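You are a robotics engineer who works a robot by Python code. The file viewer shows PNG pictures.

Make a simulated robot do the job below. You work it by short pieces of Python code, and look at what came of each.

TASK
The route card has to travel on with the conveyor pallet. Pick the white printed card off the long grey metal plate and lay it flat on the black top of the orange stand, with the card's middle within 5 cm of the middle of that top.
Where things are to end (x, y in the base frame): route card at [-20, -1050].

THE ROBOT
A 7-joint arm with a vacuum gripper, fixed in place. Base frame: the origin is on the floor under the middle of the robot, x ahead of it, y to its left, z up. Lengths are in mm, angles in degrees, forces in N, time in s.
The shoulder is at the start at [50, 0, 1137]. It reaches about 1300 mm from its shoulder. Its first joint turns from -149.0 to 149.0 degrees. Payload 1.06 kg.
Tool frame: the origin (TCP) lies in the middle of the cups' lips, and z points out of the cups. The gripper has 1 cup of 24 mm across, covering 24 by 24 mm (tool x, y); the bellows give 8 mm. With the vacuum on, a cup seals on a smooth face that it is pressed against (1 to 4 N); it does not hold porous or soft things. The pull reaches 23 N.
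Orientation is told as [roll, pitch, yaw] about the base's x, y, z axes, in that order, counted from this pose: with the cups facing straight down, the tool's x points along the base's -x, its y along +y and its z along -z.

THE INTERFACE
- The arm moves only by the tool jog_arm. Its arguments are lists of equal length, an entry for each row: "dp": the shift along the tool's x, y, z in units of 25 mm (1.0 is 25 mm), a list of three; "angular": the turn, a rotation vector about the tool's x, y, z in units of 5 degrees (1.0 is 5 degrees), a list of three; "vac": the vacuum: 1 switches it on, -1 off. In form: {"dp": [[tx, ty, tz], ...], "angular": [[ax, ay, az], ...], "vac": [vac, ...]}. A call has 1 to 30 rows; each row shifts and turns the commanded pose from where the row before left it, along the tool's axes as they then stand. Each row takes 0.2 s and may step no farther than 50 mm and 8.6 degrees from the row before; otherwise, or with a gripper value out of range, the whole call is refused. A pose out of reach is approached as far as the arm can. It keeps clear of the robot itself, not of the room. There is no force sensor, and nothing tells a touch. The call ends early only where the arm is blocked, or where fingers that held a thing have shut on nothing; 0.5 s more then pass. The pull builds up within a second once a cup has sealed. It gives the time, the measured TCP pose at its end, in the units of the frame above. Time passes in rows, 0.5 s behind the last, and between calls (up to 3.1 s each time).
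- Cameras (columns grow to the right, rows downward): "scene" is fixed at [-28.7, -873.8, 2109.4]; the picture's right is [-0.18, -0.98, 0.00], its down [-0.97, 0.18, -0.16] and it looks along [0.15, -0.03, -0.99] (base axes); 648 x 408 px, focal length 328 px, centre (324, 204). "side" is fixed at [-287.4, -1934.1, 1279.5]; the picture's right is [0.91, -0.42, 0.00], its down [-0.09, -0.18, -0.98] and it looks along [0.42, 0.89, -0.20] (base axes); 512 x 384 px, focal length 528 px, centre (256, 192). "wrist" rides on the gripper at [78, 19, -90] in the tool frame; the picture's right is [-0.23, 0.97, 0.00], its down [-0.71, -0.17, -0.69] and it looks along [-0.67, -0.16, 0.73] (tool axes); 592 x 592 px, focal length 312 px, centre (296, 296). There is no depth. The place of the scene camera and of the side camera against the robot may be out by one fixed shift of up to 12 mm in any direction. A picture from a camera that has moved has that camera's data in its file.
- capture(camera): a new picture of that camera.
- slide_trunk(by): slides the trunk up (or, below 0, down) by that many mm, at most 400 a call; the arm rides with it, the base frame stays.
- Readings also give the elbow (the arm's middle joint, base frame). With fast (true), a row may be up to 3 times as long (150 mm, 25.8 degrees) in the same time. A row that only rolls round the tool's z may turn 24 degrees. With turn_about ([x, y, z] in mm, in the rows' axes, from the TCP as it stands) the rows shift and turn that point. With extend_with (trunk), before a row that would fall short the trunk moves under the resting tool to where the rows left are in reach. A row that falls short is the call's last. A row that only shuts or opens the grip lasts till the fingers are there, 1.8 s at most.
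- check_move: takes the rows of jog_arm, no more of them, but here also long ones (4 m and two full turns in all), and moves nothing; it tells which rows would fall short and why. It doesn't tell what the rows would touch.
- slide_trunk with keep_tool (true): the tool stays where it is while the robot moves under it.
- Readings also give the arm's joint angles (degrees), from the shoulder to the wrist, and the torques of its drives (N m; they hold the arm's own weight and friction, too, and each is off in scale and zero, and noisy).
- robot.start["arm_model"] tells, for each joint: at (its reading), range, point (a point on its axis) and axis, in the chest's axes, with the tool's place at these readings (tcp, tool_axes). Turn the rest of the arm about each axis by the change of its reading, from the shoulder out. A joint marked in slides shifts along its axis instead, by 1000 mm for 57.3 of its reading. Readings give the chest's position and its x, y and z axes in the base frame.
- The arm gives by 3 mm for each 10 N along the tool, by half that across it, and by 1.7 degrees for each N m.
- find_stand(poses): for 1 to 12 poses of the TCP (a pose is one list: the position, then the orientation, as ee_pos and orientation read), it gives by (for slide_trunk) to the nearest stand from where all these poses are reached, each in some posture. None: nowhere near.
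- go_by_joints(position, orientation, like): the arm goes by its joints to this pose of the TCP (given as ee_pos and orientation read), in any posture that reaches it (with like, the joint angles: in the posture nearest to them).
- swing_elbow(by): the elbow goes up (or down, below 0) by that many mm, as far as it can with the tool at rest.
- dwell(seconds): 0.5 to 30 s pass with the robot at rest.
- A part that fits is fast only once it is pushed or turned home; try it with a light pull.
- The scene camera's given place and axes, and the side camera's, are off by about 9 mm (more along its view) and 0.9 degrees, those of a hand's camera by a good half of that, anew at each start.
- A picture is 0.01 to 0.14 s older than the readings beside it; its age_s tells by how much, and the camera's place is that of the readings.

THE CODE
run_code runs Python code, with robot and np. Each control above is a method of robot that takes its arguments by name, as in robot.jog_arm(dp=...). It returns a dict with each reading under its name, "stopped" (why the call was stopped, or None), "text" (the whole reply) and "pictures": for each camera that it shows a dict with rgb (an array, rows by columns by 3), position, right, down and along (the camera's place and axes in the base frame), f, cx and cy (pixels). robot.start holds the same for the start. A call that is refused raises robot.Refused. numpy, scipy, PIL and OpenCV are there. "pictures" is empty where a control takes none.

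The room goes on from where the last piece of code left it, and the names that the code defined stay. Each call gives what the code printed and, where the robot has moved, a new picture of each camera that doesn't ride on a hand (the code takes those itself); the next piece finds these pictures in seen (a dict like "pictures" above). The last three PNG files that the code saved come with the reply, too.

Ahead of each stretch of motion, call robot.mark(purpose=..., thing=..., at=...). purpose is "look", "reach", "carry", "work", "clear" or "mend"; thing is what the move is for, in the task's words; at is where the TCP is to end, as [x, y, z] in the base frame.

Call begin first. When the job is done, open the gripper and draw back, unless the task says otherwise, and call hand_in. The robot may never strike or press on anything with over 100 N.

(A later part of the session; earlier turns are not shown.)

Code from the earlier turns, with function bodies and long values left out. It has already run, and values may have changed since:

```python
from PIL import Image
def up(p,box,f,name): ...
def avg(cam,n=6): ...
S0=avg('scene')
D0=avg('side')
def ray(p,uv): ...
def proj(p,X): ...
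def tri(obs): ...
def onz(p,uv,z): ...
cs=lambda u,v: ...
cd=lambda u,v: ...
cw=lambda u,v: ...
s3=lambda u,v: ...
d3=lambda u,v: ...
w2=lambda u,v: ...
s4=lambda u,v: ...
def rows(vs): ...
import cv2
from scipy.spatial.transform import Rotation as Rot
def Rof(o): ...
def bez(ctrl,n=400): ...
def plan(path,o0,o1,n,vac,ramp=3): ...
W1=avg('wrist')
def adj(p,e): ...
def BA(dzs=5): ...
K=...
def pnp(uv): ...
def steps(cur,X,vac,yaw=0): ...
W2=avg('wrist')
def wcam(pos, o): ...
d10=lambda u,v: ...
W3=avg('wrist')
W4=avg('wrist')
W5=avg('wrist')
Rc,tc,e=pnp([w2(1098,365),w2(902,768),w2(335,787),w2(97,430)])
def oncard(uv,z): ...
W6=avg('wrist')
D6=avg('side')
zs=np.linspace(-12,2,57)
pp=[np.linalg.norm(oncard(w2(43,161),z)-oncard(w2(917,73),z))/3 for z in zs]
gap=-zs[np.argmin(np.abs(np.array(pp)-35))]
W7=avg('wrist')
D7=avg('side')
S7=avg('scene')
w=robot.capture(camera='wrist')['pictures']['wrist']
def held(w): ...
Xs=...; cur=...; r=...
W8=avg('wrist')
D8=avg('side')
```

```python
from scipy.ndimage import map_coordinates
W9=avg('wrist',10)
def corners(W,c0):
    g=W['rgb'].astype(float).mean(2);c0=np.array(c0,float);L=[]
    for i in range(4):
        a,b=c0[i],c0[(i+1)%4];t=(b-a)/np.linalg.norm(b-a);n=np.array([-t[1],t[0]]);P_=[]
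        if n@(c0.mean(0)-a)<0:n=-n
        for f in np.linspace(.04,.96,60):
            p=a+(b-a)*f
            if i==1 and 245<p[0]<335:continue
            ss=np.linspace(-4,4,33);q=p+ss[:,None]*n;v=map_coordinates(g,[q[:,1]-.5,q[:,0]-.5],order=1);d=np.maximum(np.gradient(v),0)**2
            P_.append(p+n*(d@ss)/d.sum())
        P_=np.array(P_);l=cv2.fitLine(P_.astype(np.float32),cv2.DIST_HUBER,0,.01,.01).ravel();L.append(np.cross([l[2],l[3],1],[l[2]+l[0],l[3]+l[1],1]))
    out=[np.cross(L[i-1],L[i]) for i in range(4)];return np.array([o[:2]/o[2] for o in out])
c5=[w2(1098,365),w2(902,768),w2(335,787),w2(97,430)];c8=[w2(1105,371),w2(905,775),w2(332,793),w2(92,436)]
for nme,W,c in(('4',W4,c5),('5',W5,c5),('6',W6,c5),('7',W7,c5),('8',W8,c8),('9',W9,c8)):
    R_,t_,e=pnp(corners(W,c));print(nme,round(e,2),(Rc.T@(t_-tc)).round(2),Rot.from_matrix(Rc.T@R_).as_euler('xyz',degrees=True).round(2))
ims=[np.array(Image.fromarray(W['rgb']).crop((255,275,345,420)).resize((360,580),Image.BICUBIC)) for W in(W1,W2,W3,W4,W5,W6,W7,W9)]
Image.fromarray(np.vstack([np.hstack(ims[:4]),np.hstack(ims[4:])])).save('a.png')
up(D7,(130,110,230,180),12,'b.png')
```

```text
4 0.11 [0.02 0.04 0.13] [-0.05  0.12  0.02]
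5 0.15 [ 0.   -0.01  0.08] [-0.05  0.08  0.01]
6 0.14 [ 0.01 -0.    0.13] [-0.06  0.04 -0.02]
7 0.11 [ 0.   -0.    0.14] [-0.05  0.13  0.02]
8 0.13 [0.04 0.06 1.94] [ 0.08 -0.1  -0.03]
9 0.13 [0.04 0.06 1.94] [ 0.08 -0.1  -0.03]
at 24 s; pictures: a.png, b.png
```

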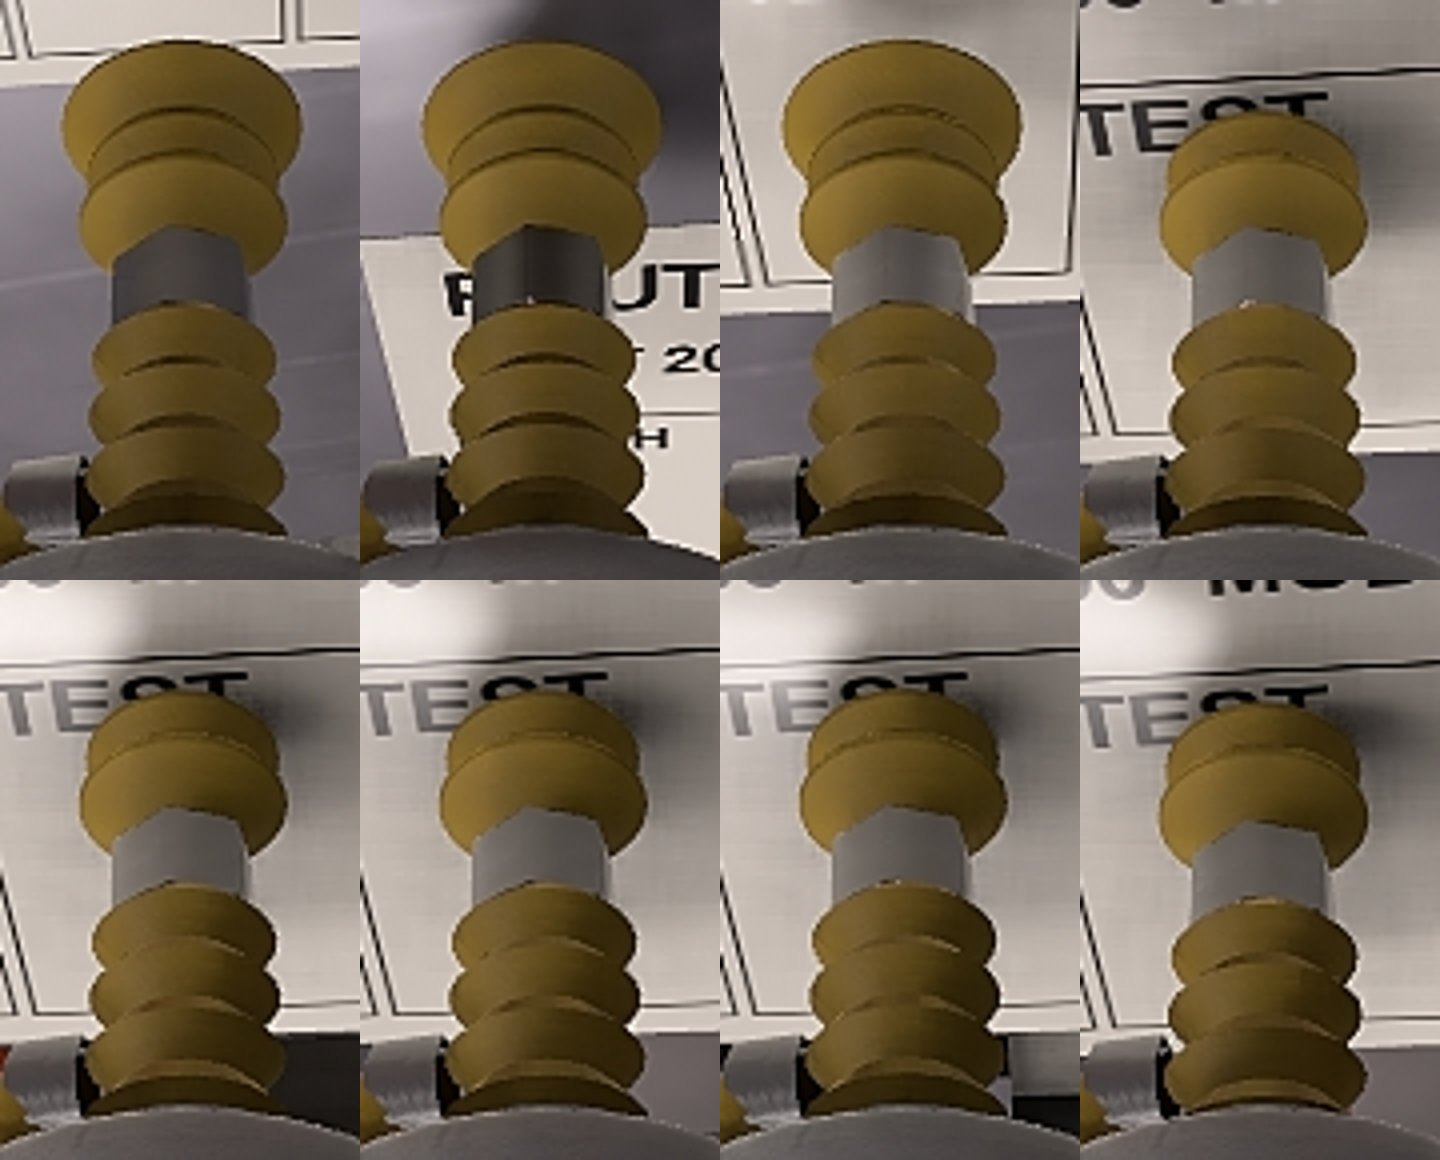

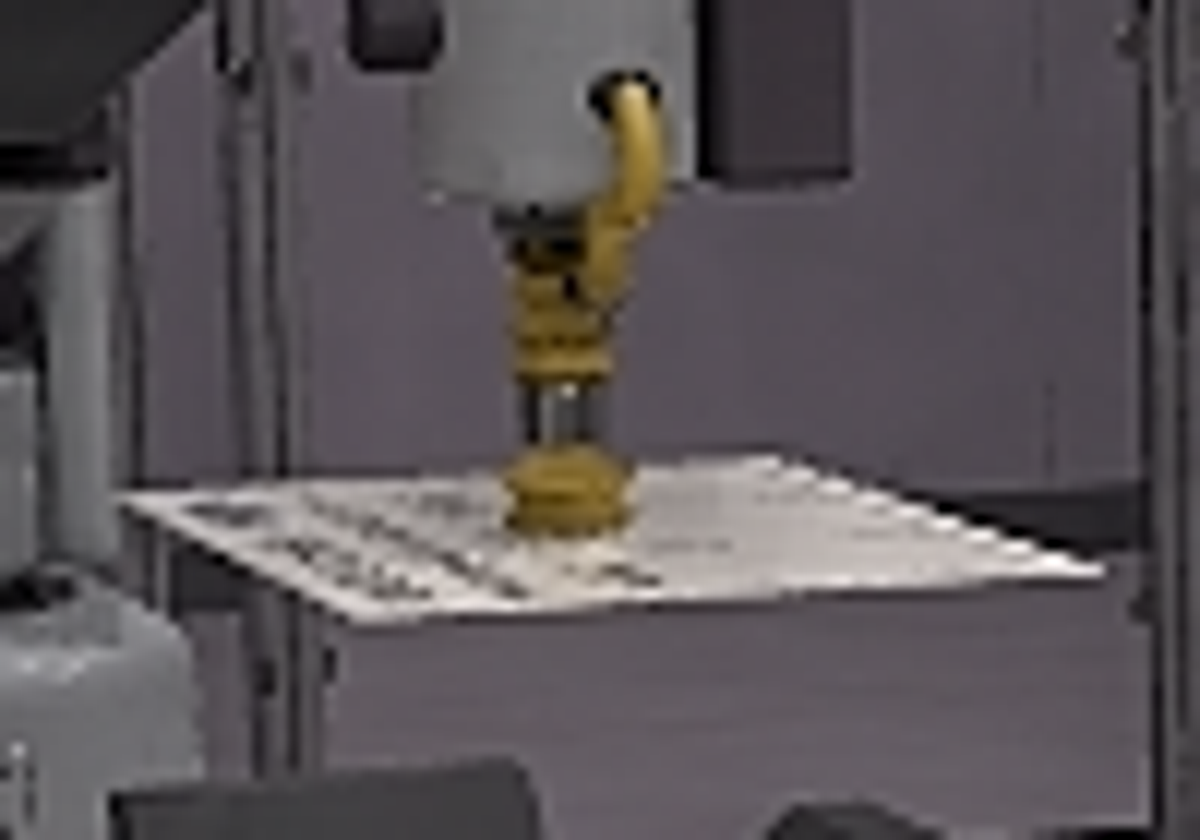

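```python
ot=(Rot.from_euler('x',-9,degrees=True)*Rot.from_euler('z',9.5,degrees=True)).as_euler('xyz',degrees=True);print(ot)
def poses(cur,o,L,vac):
    dp=[];an=[];p=np.array(cur,float);R=Rof(o)
    for q,oq in L:
        R2=Rof(oq);dp.append((R.T@(np.array(q)-p)/25).tolist());an.append((Rot.from_matrix(R.T@R2).as_rotvec(degrees=True)/5).tolist());p=np.array(q,float);R=R2
    return dict(dp=dp,angular=an,vac=[vac]*len(dp))
o0=np.array([0,0,9.5]);mix=lambda f:o0+(ot-o0)*f
L=[([-20,-1051,1008.5],mix(.3)),([-20,-1051,1009.5],mix(.7)),([-20,-1051,1009.7],ot),([-20,-1046,1009.7],ot),([-20,-1038,1009.7],ot),([-20,-1031,1009.7],ot)]
m=poses(cur,o0,L,-1)
t=robot.check_move(**m)['text'];print(t);assert 'every row' in t
robot.mark(purpose='mend',thing='route card',at=L[-1][0])
r=robot.jog_arm(**m);print(r['text']);cur=np.array(L[-1][0]);r10=r
W10=avg('wrist');D10=avg('side')
up(W10,(0,0,592,592),2,'a.png');up(D10,(120,160,250,280),8,'b.png')
```

```text
[-8.87855017  1.47949181  9.38513275]
every row is in reach
t: 25.1
ee_pos: [-20.7, -1030.8, 1009.8]
orientation: [-8.6, 1.5, 9.2]
joint angles: [94.0, 93.7, 15.1, 15.1, 0.6, -84.9, -103.3]
joint torques: [-1.42, 25.43, 5.11, 4.52, 0.04, 0.29, 0.2]
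elbow: [-12.7, -901.4, 1195.2]
joints allow a turn about the tool's z of: [270.0, -60.0]
trunk travel left (down, up): [-632.0, 78.0]
chest position: [0.2, -0.6, 1138.0]
chest axes: [[1.0, 0.0, 0.0], [0.0, 1.0, 0.0], [0.0, 0.0, 1.0]]
at 25 s; pictures: scene, side, a.png, b.png
```

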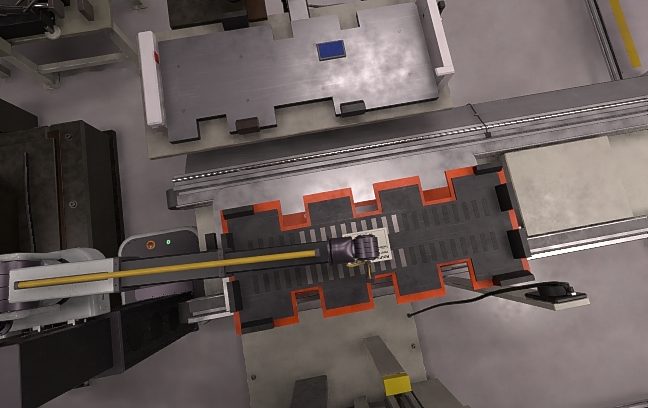

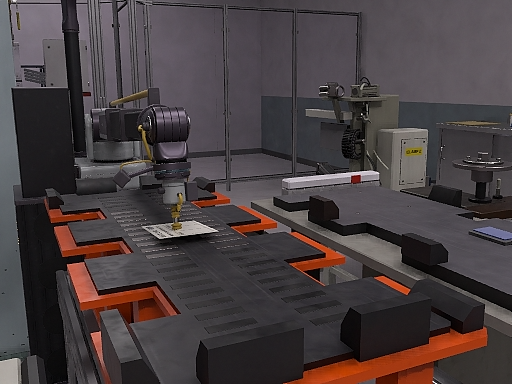

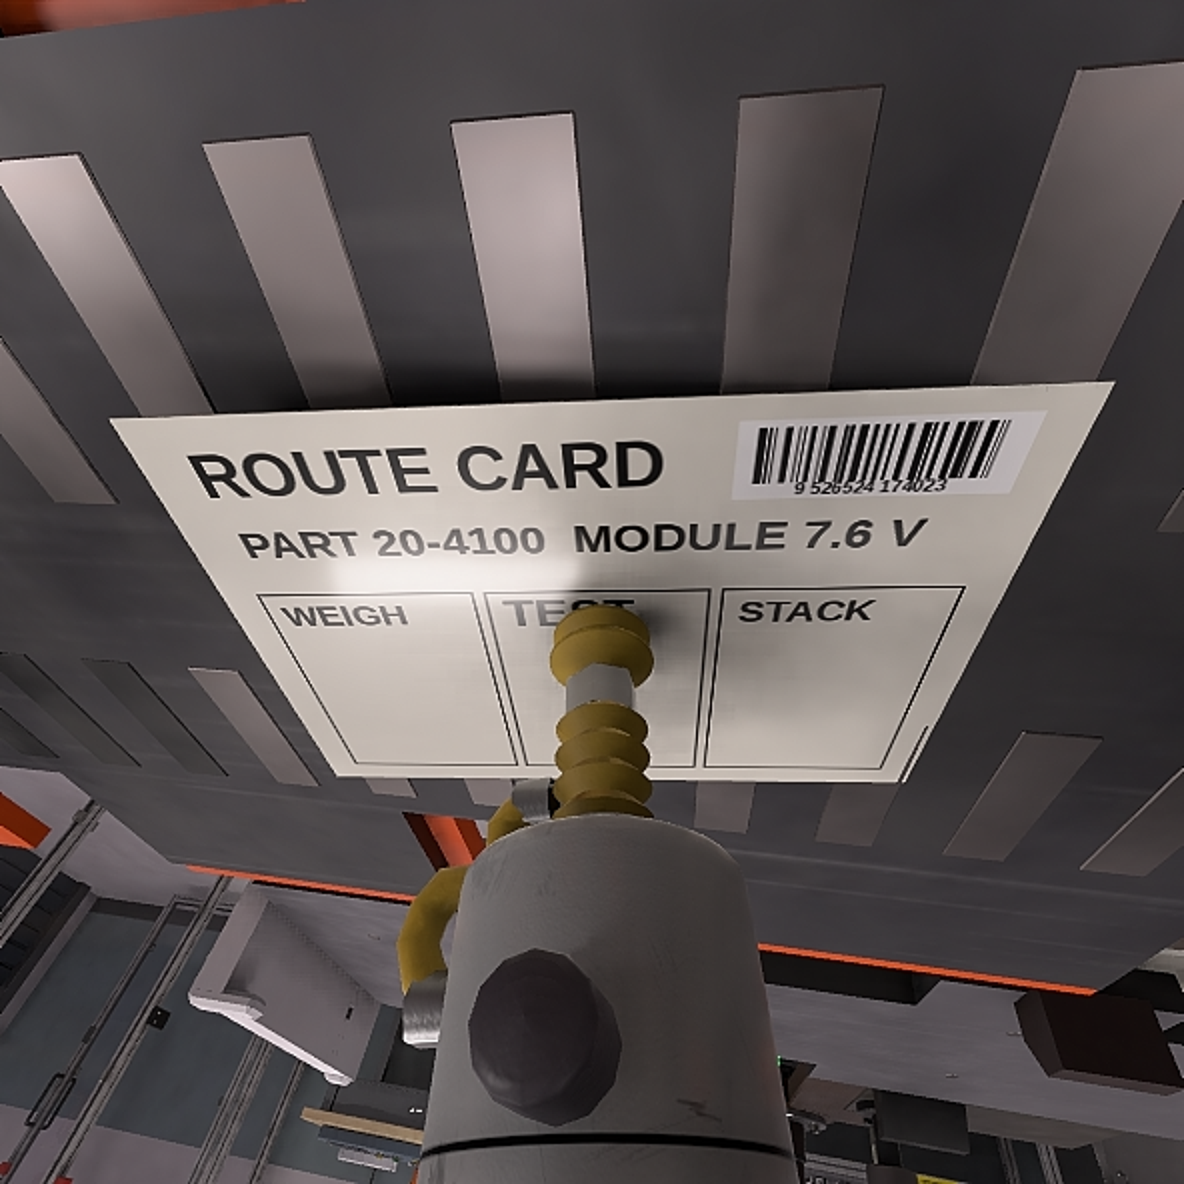

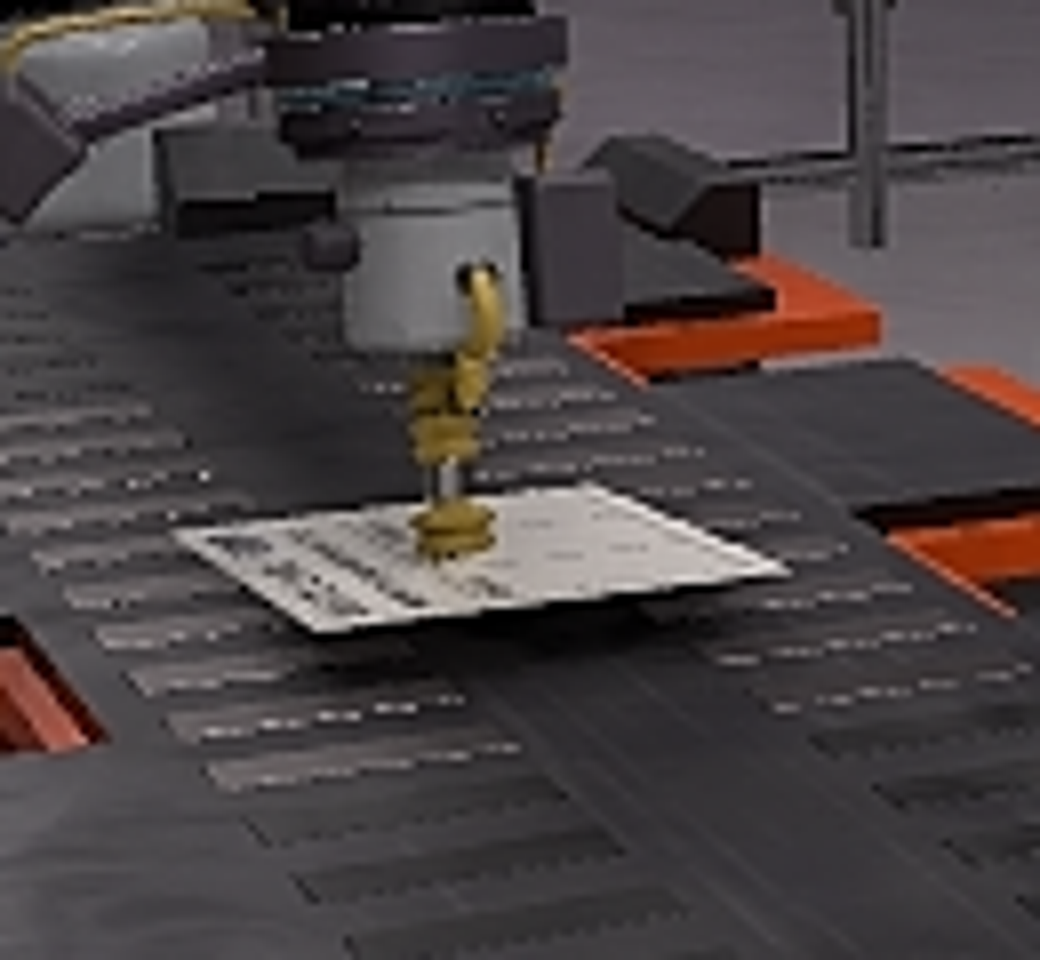

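```python
c10=[w2(1115,381),w2(900,782),w2(337,775),w2(109,419)]
R_,t_,e=pnp(corners(W10,c10));print(round(e,2),(Rc.T@(t_-tc)).round(2),Rot.from_matrix(Rc.T@R_).as_euler('xyz',degrees=True).round(2))
up(D0,(35,160,235,225),8,'a.png');up(S0,(205,195,285,345),8,'b.png');up(D0,(180,270,512,384),4,'c.png')
```

```text
0.22 [0.08 0.14 0.58] [ 2.49  0.15 -0.47]
at 25 s; pictures: a.png, b.png, c.png
```

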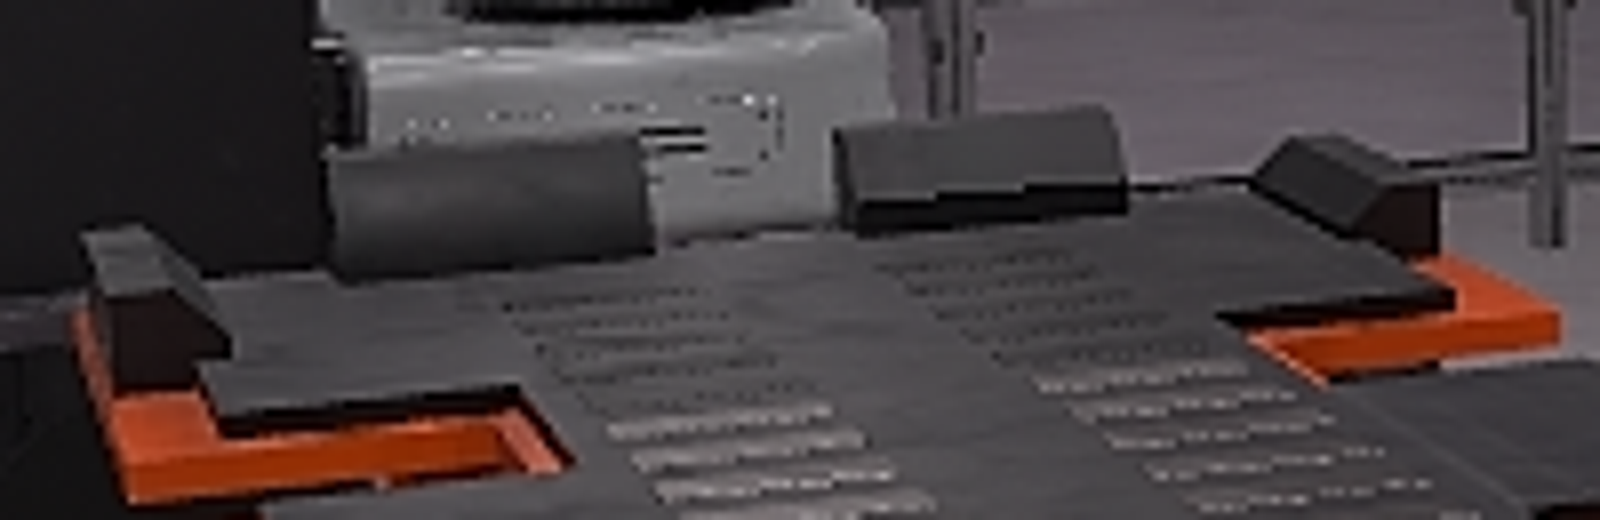

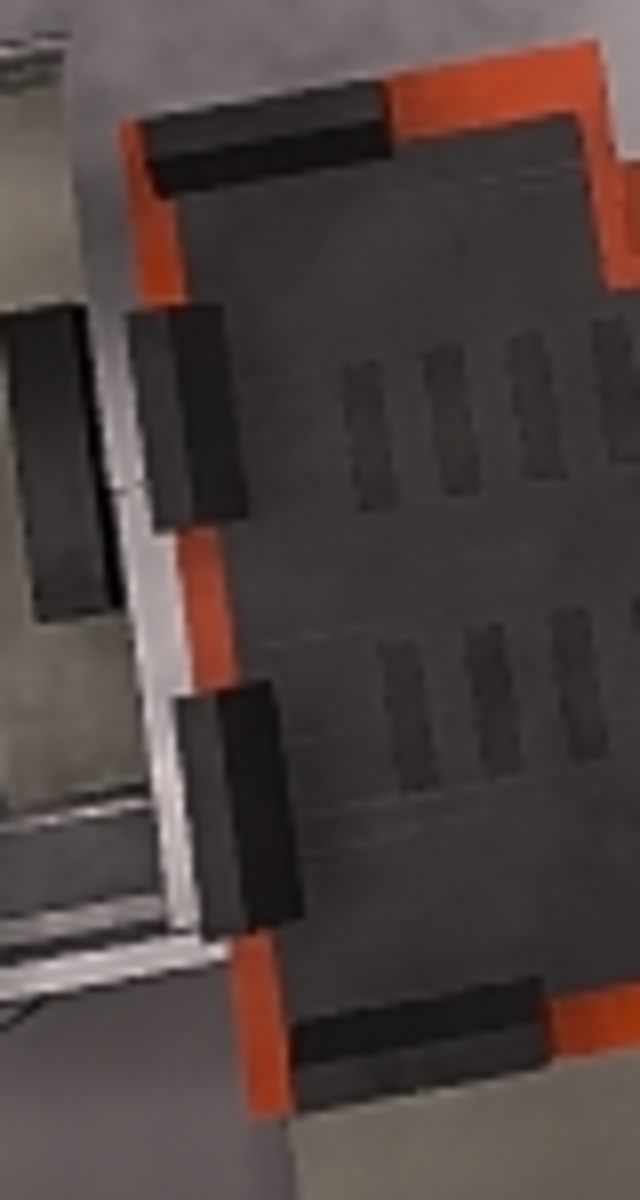

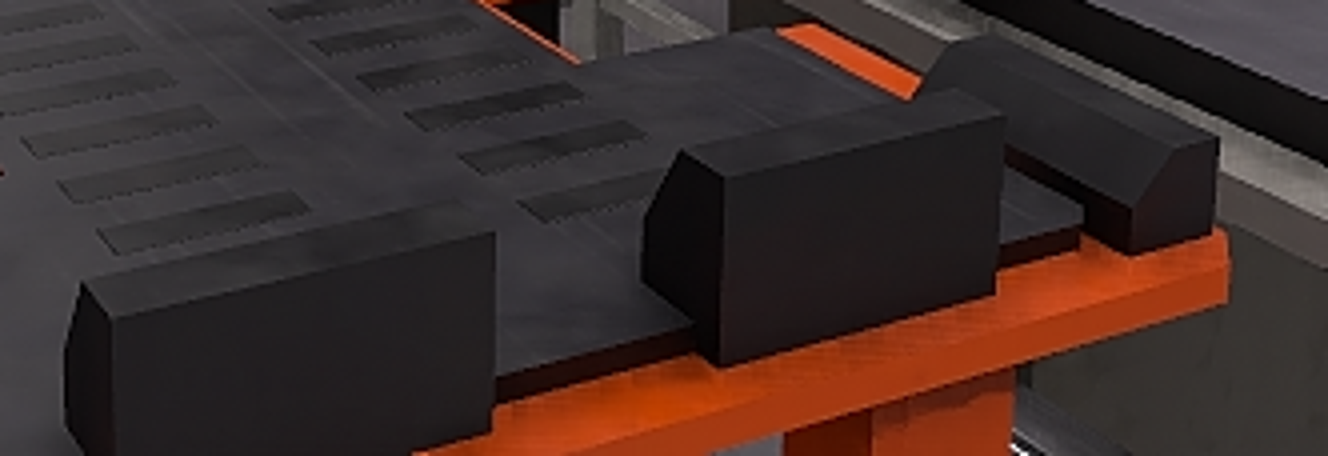

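```python
d8=lambda u,v:(35+u/8,160+v/8);s8=lambda u,v:(205+u/8,195+v/8)
b1=tri([(K['s'],s8(247,518)),(K['d'],d8(858,237))]);b2=tri([(K['s'],s8(272,680)),(K['d'],d8(655,254))])
print(b1,b2,tri([(K['s'],s8(154,532)),(K['d'],d8(832,128))]))
end=np.array([-18,-690,1008.5])
path=bez([cur,cur+[0,10,25],end+[0,-60,15],end])
m=plan(path,ot,[0,0,9.5],13,-1,ramp=4)
print((np.linalg.norm(m['dp'],axis=1)*25).round(0))
ex=steps(end,np.array([[-18,-572,1008.5]]),[-1],9.5)
t=robot.check_move(**{k:m[k]+ex[k] for k in m})['text'];print(t);assert 'every row' in t and b1[0][1]>-606
robot.mark(purpose='mend',thing='route card',at=end.tolist())
r=robot.jog_arm(**m);print(r['text']);cur=end;r11=r
W11=avg('wrist');D11=avg('side');S11=avg('scene')
up(W11,(0,0,592,592),2,'a.png');up(D11,(70,130,200,240),9,'b.png');up(S11,(195,195,315,345),8,'c.png')
```

```text
(array([  16.2, -596.3, 1009.8]), [0.1, 0.1]) (array([ -49.5, -597.8, 1010.6]), [1.0, 1.0]) (array([  16.2, -566.8, 1040.9]), [0.0, 0.0])
[ 5. 14. 24. 34. 38. 38. 38. 38. 38. 34. 24. 14.  5.]
every row is in reach
t: 28.2
ee_pos: [-18.7, -689.9, 1010.9]
orientation: [0.1, 0.0, 9.6]
joint angles: [95.7, 95.5, 6.2, 6.2, 0.0, -95.5, -105.3]
joint torques: [-1.69, 16.74, 5.78, 5.02, 0.05, 0.18, 0.23]
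elbow: [-7.5, -593.2, 1193.9]
joints allow a turn about the tool's z of: [270.0, -60.0]
trunk travel left (down, up): [-632.0, 78.0]
chest position: [0.2, -0.7, 1138.0]
chest axes: [[1.0, 0.0, 0.0], [0.0, 1.0, 0.0001], [0.0, -0.0001, 1.0]]
at 28 s; pictures: scene, side, a.png, b.png, c.png
```

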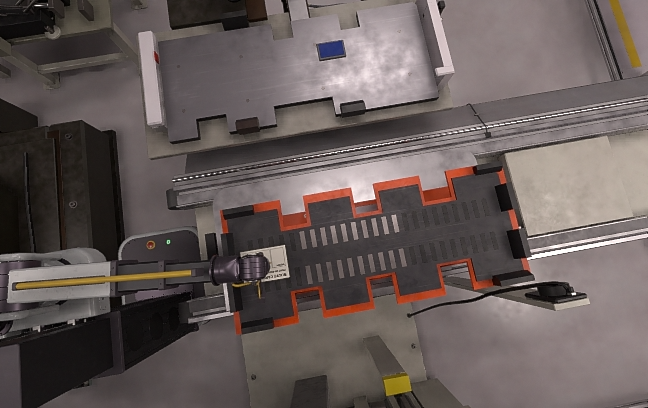

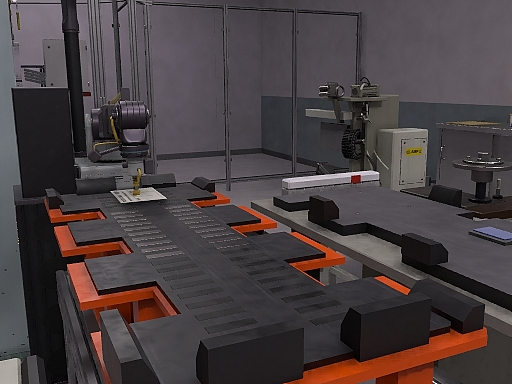

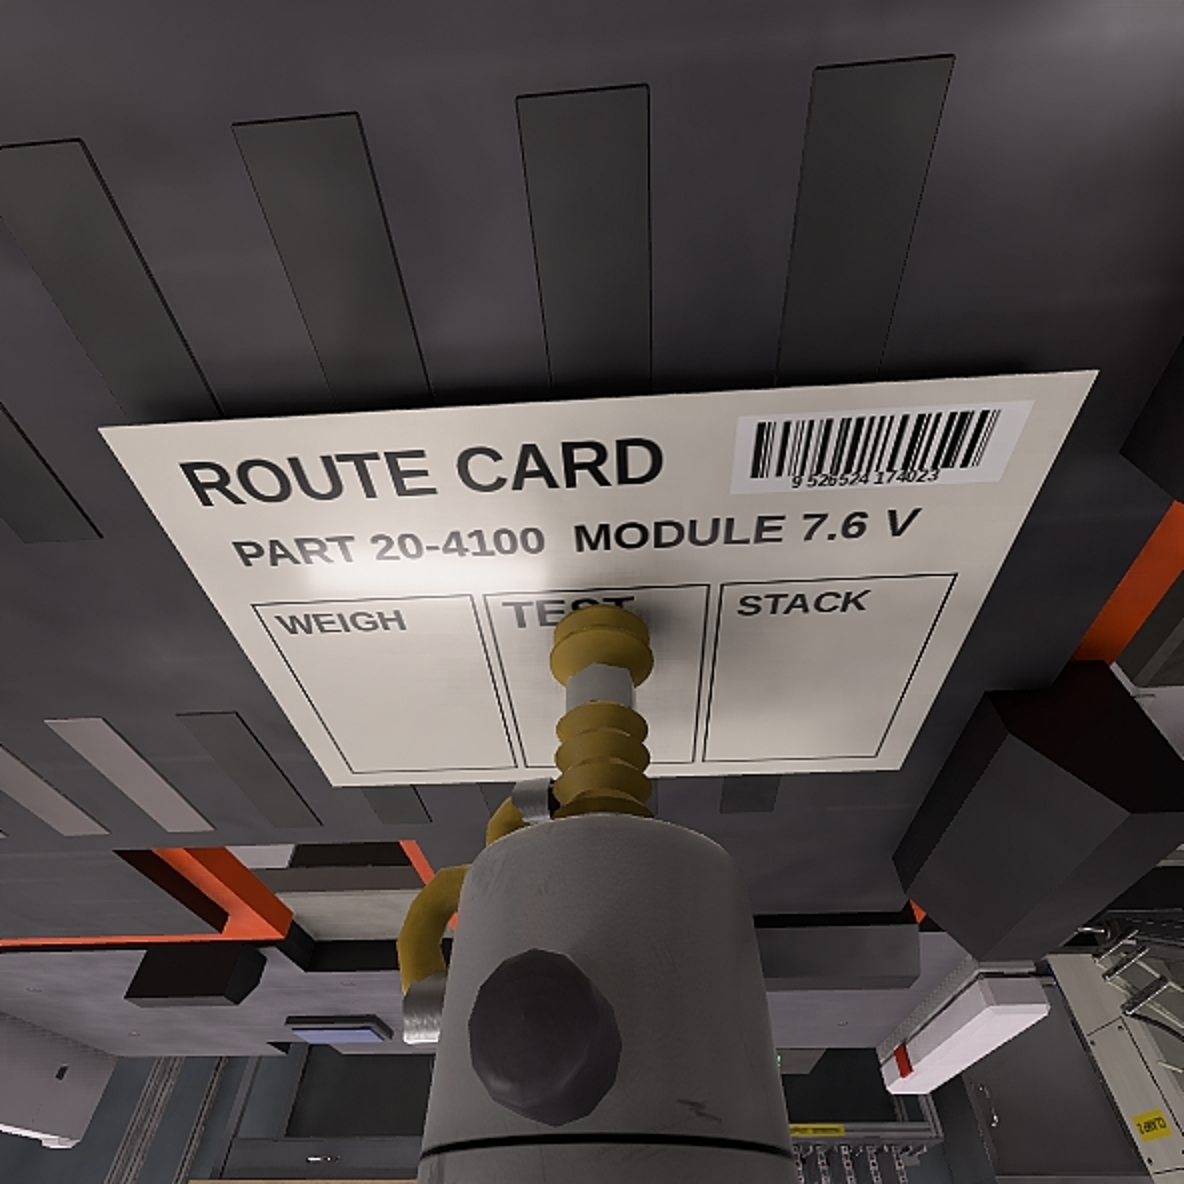

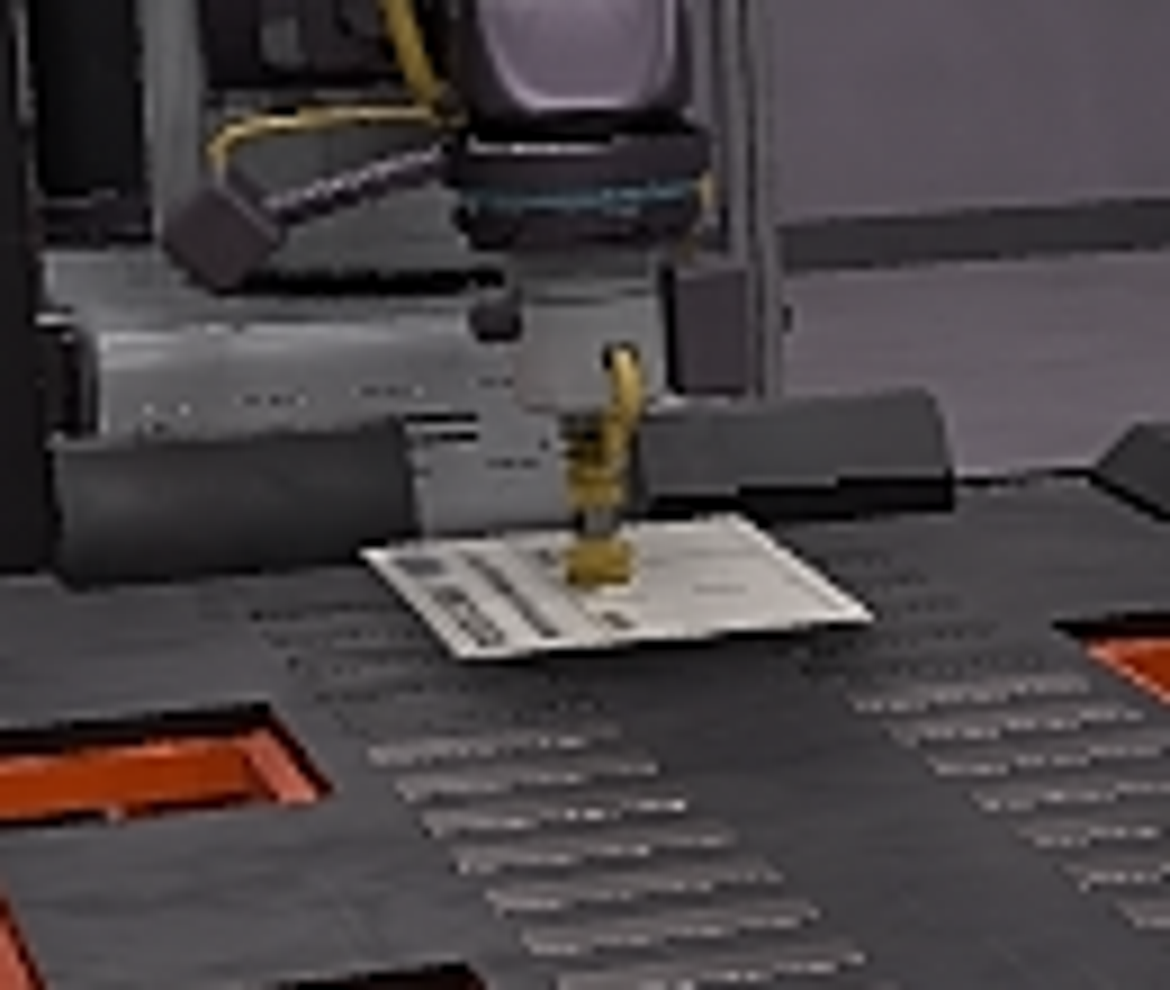

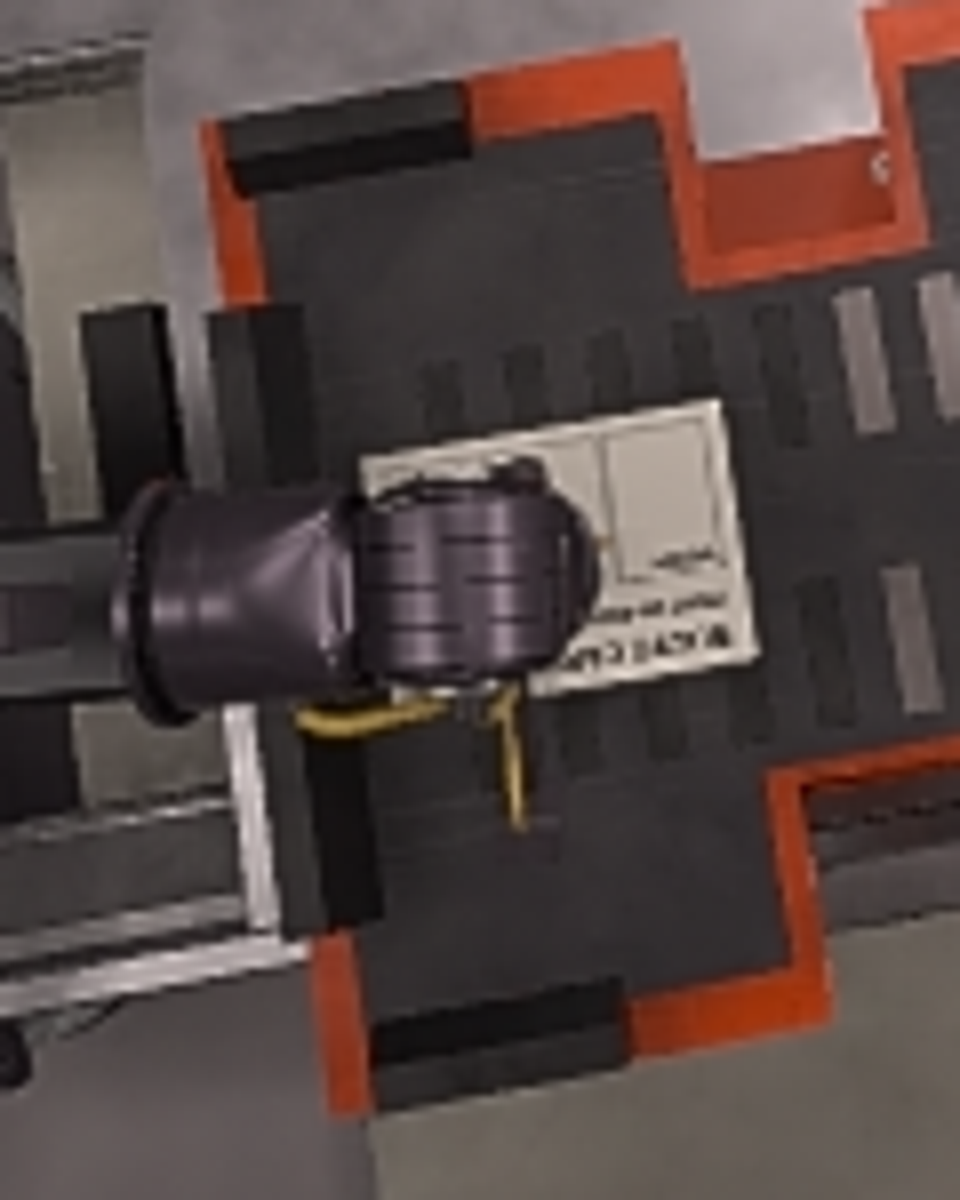

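```python
pp=[np.linalg.norm(oncard(w2(232,126),z)-oncard(w2(815,69),z))/2 for z in zs]
gap=-zs[np.argmin(np.abs(np.array(pp)-35))];print('gap',gap)
p1=oncard(w2(987,692),-gap-.7);p2=oncard(w2(1122,452),-gap-.7);print(p1,p2)
assert abs(p1[0]+p2[0])/2<8
Xs=np.array([[-18,y,1008.2] for y in (-684,-676,-670,-666,-663)])
robot.mark(purpose='mend',thing='route card',at=[-18,-576,1008])
r=robot.jog_arm(**steps(cur,Xs,[-1]*len(Xs),9.5));print(r['text']);cur=Xs[-1]
W12=avg('wrist');D12=avg('side')
up(W12,(0,0,592,592),2,'a.png');up(D12,(70,130,200,240),9,'b.png')
```

```text
gap 7.25
[32.71953465 91.82675341 -7.95      ] [-32.7914735   91.50312245  -7.95      ]
t: 29.6
ee_pos: [-19.8, -663.3, 1009.4]
orientation: [0.1, 0.0, 9.6]
joint angles: [96.0, 95.7, 5.4, 5.4, 0.0, -95.6, -105.6]
joint torques: [-1.43, 15.76, 6.47, 5.41, 0.08, 0.21, 0.2]
elbow: [-9.3, -563.2, 1193.8]
joints allow a turn about the tool's z of: [270.0, -60.0]
trunk travel left (down, up): [-632.0, 78.0]
chest position: [0.2, -0.6, 1138.0]
chest axes: [[1.0, 0.0, 0.0], [0.0, 1.0, 0.0], [0.0, 0.0, 1.0]]
at 30 s; pictures: scene, side, a.png, b.png
```

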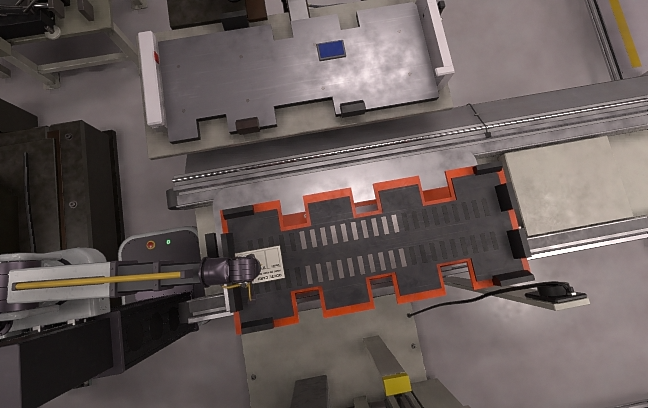

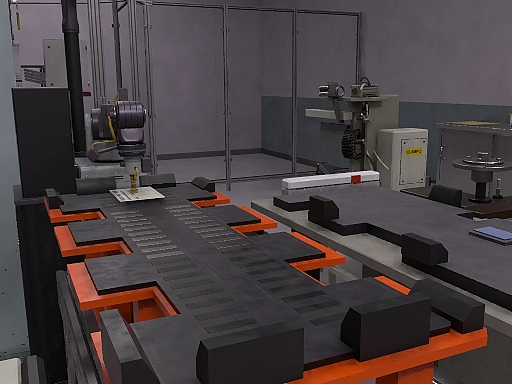

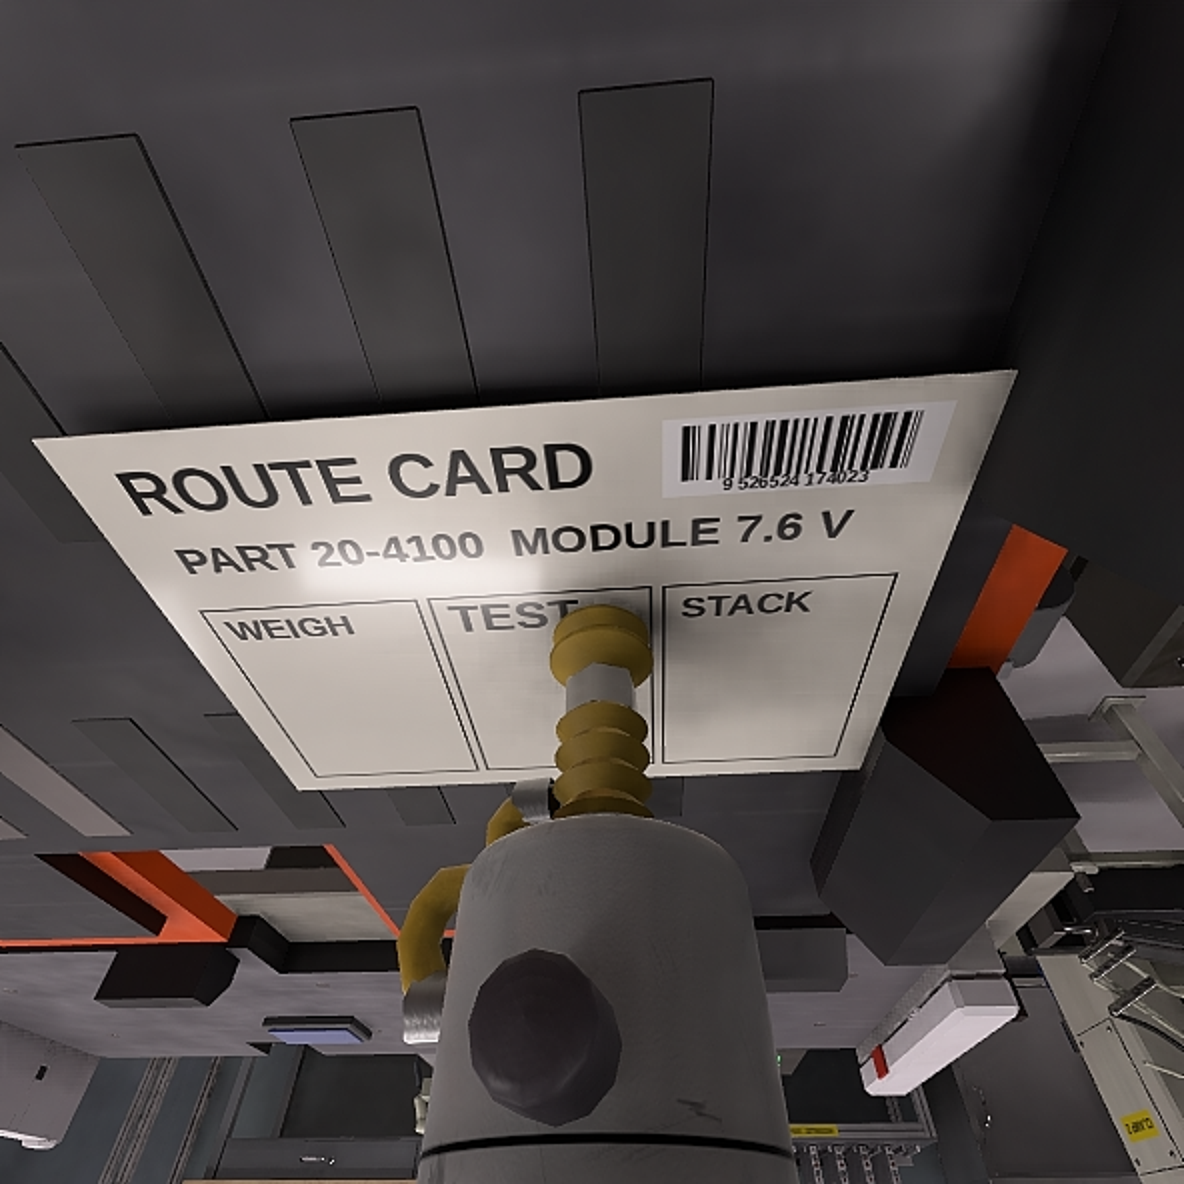

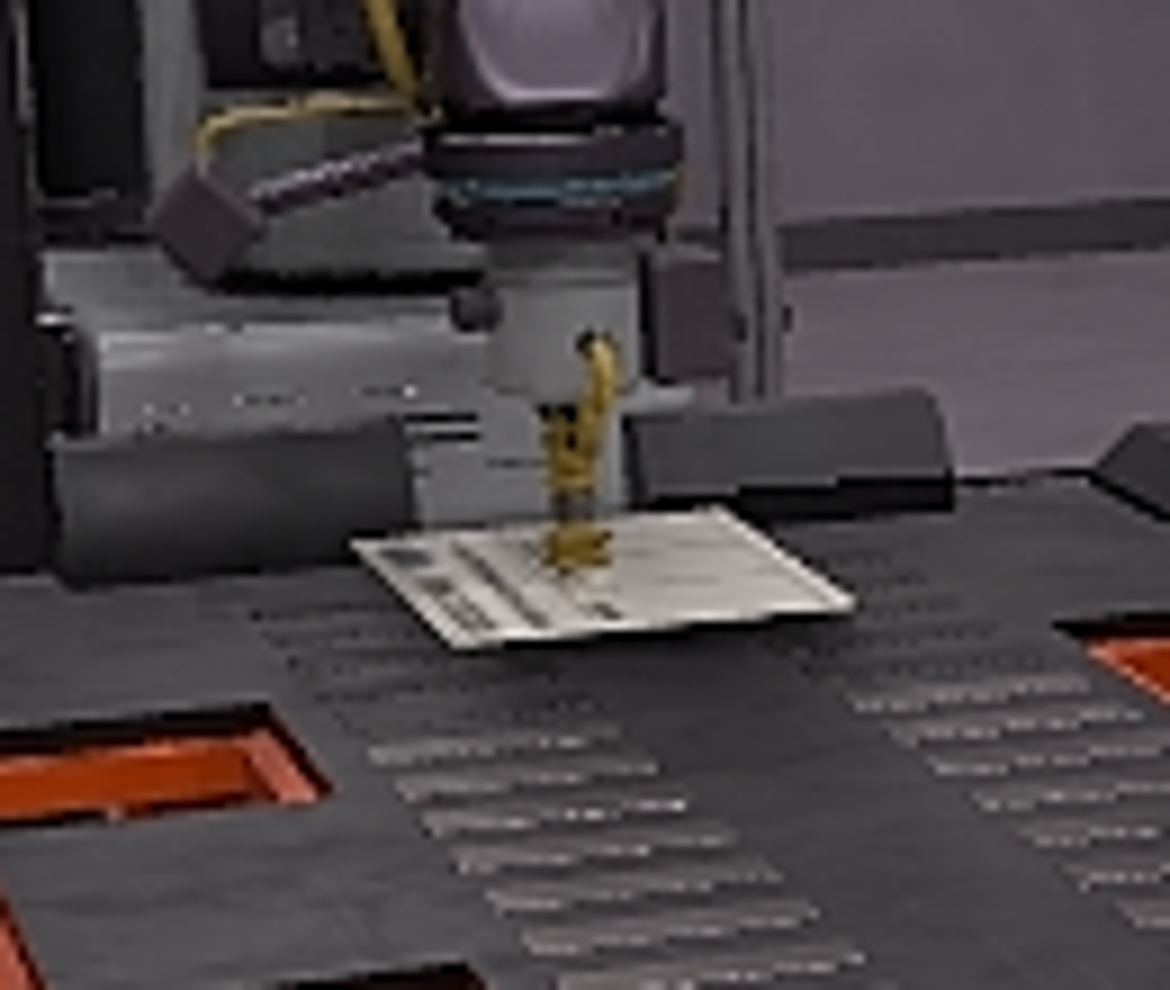

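```python
Xs=np.array([[-18,y,1008.2] for y in (-657,-646,-633,-620,-607,-595,-585,-578)])
robot.mark(purpose='mend',thing='route card',at=[-18,-578,1008])
r=robot.jog_arm(**steps(cur,Xs,[-1]*len(Xs),9.5));print(r['text']);cur=Xs[-1]
W13=avg('wrist');D13=avg('side');S13=avg('scene')
up(W13,(0,0,592,592),2,'a.png');up(D13,(70,130,200,240),9,'b.png');up(S13,(195,195,315,345),8,'c.png')
```

```text
t: 31.5
ee_pos: [-18.9, -579.1, 1010.3]
orientation: [0.0, 0.0, 9.6]
joint angles: [96.8, 96.4, 3.0, 3.0, 0.0, -96.3, -106.4]
joint torques: [-1.7, 12.78, 5.99, 5.04, 0.04, 0.19, 0.22]
elbow: [-9.3, -480.6, 1188.6]
joints allow a turn about the tool's z of: [270.0, -60.0]
trunk travel left (down, up): [-632.0, 78.0]
chest position: [0.2, -0.7, 1138.0]
chest axes: [[1.0, 0.0, 0.0], [0.0, 1.0, 0.0001], [0.0, -0.0001, 1.0]]
at 32 s; pictures: scene, side, a.png, b.png, c.png
```

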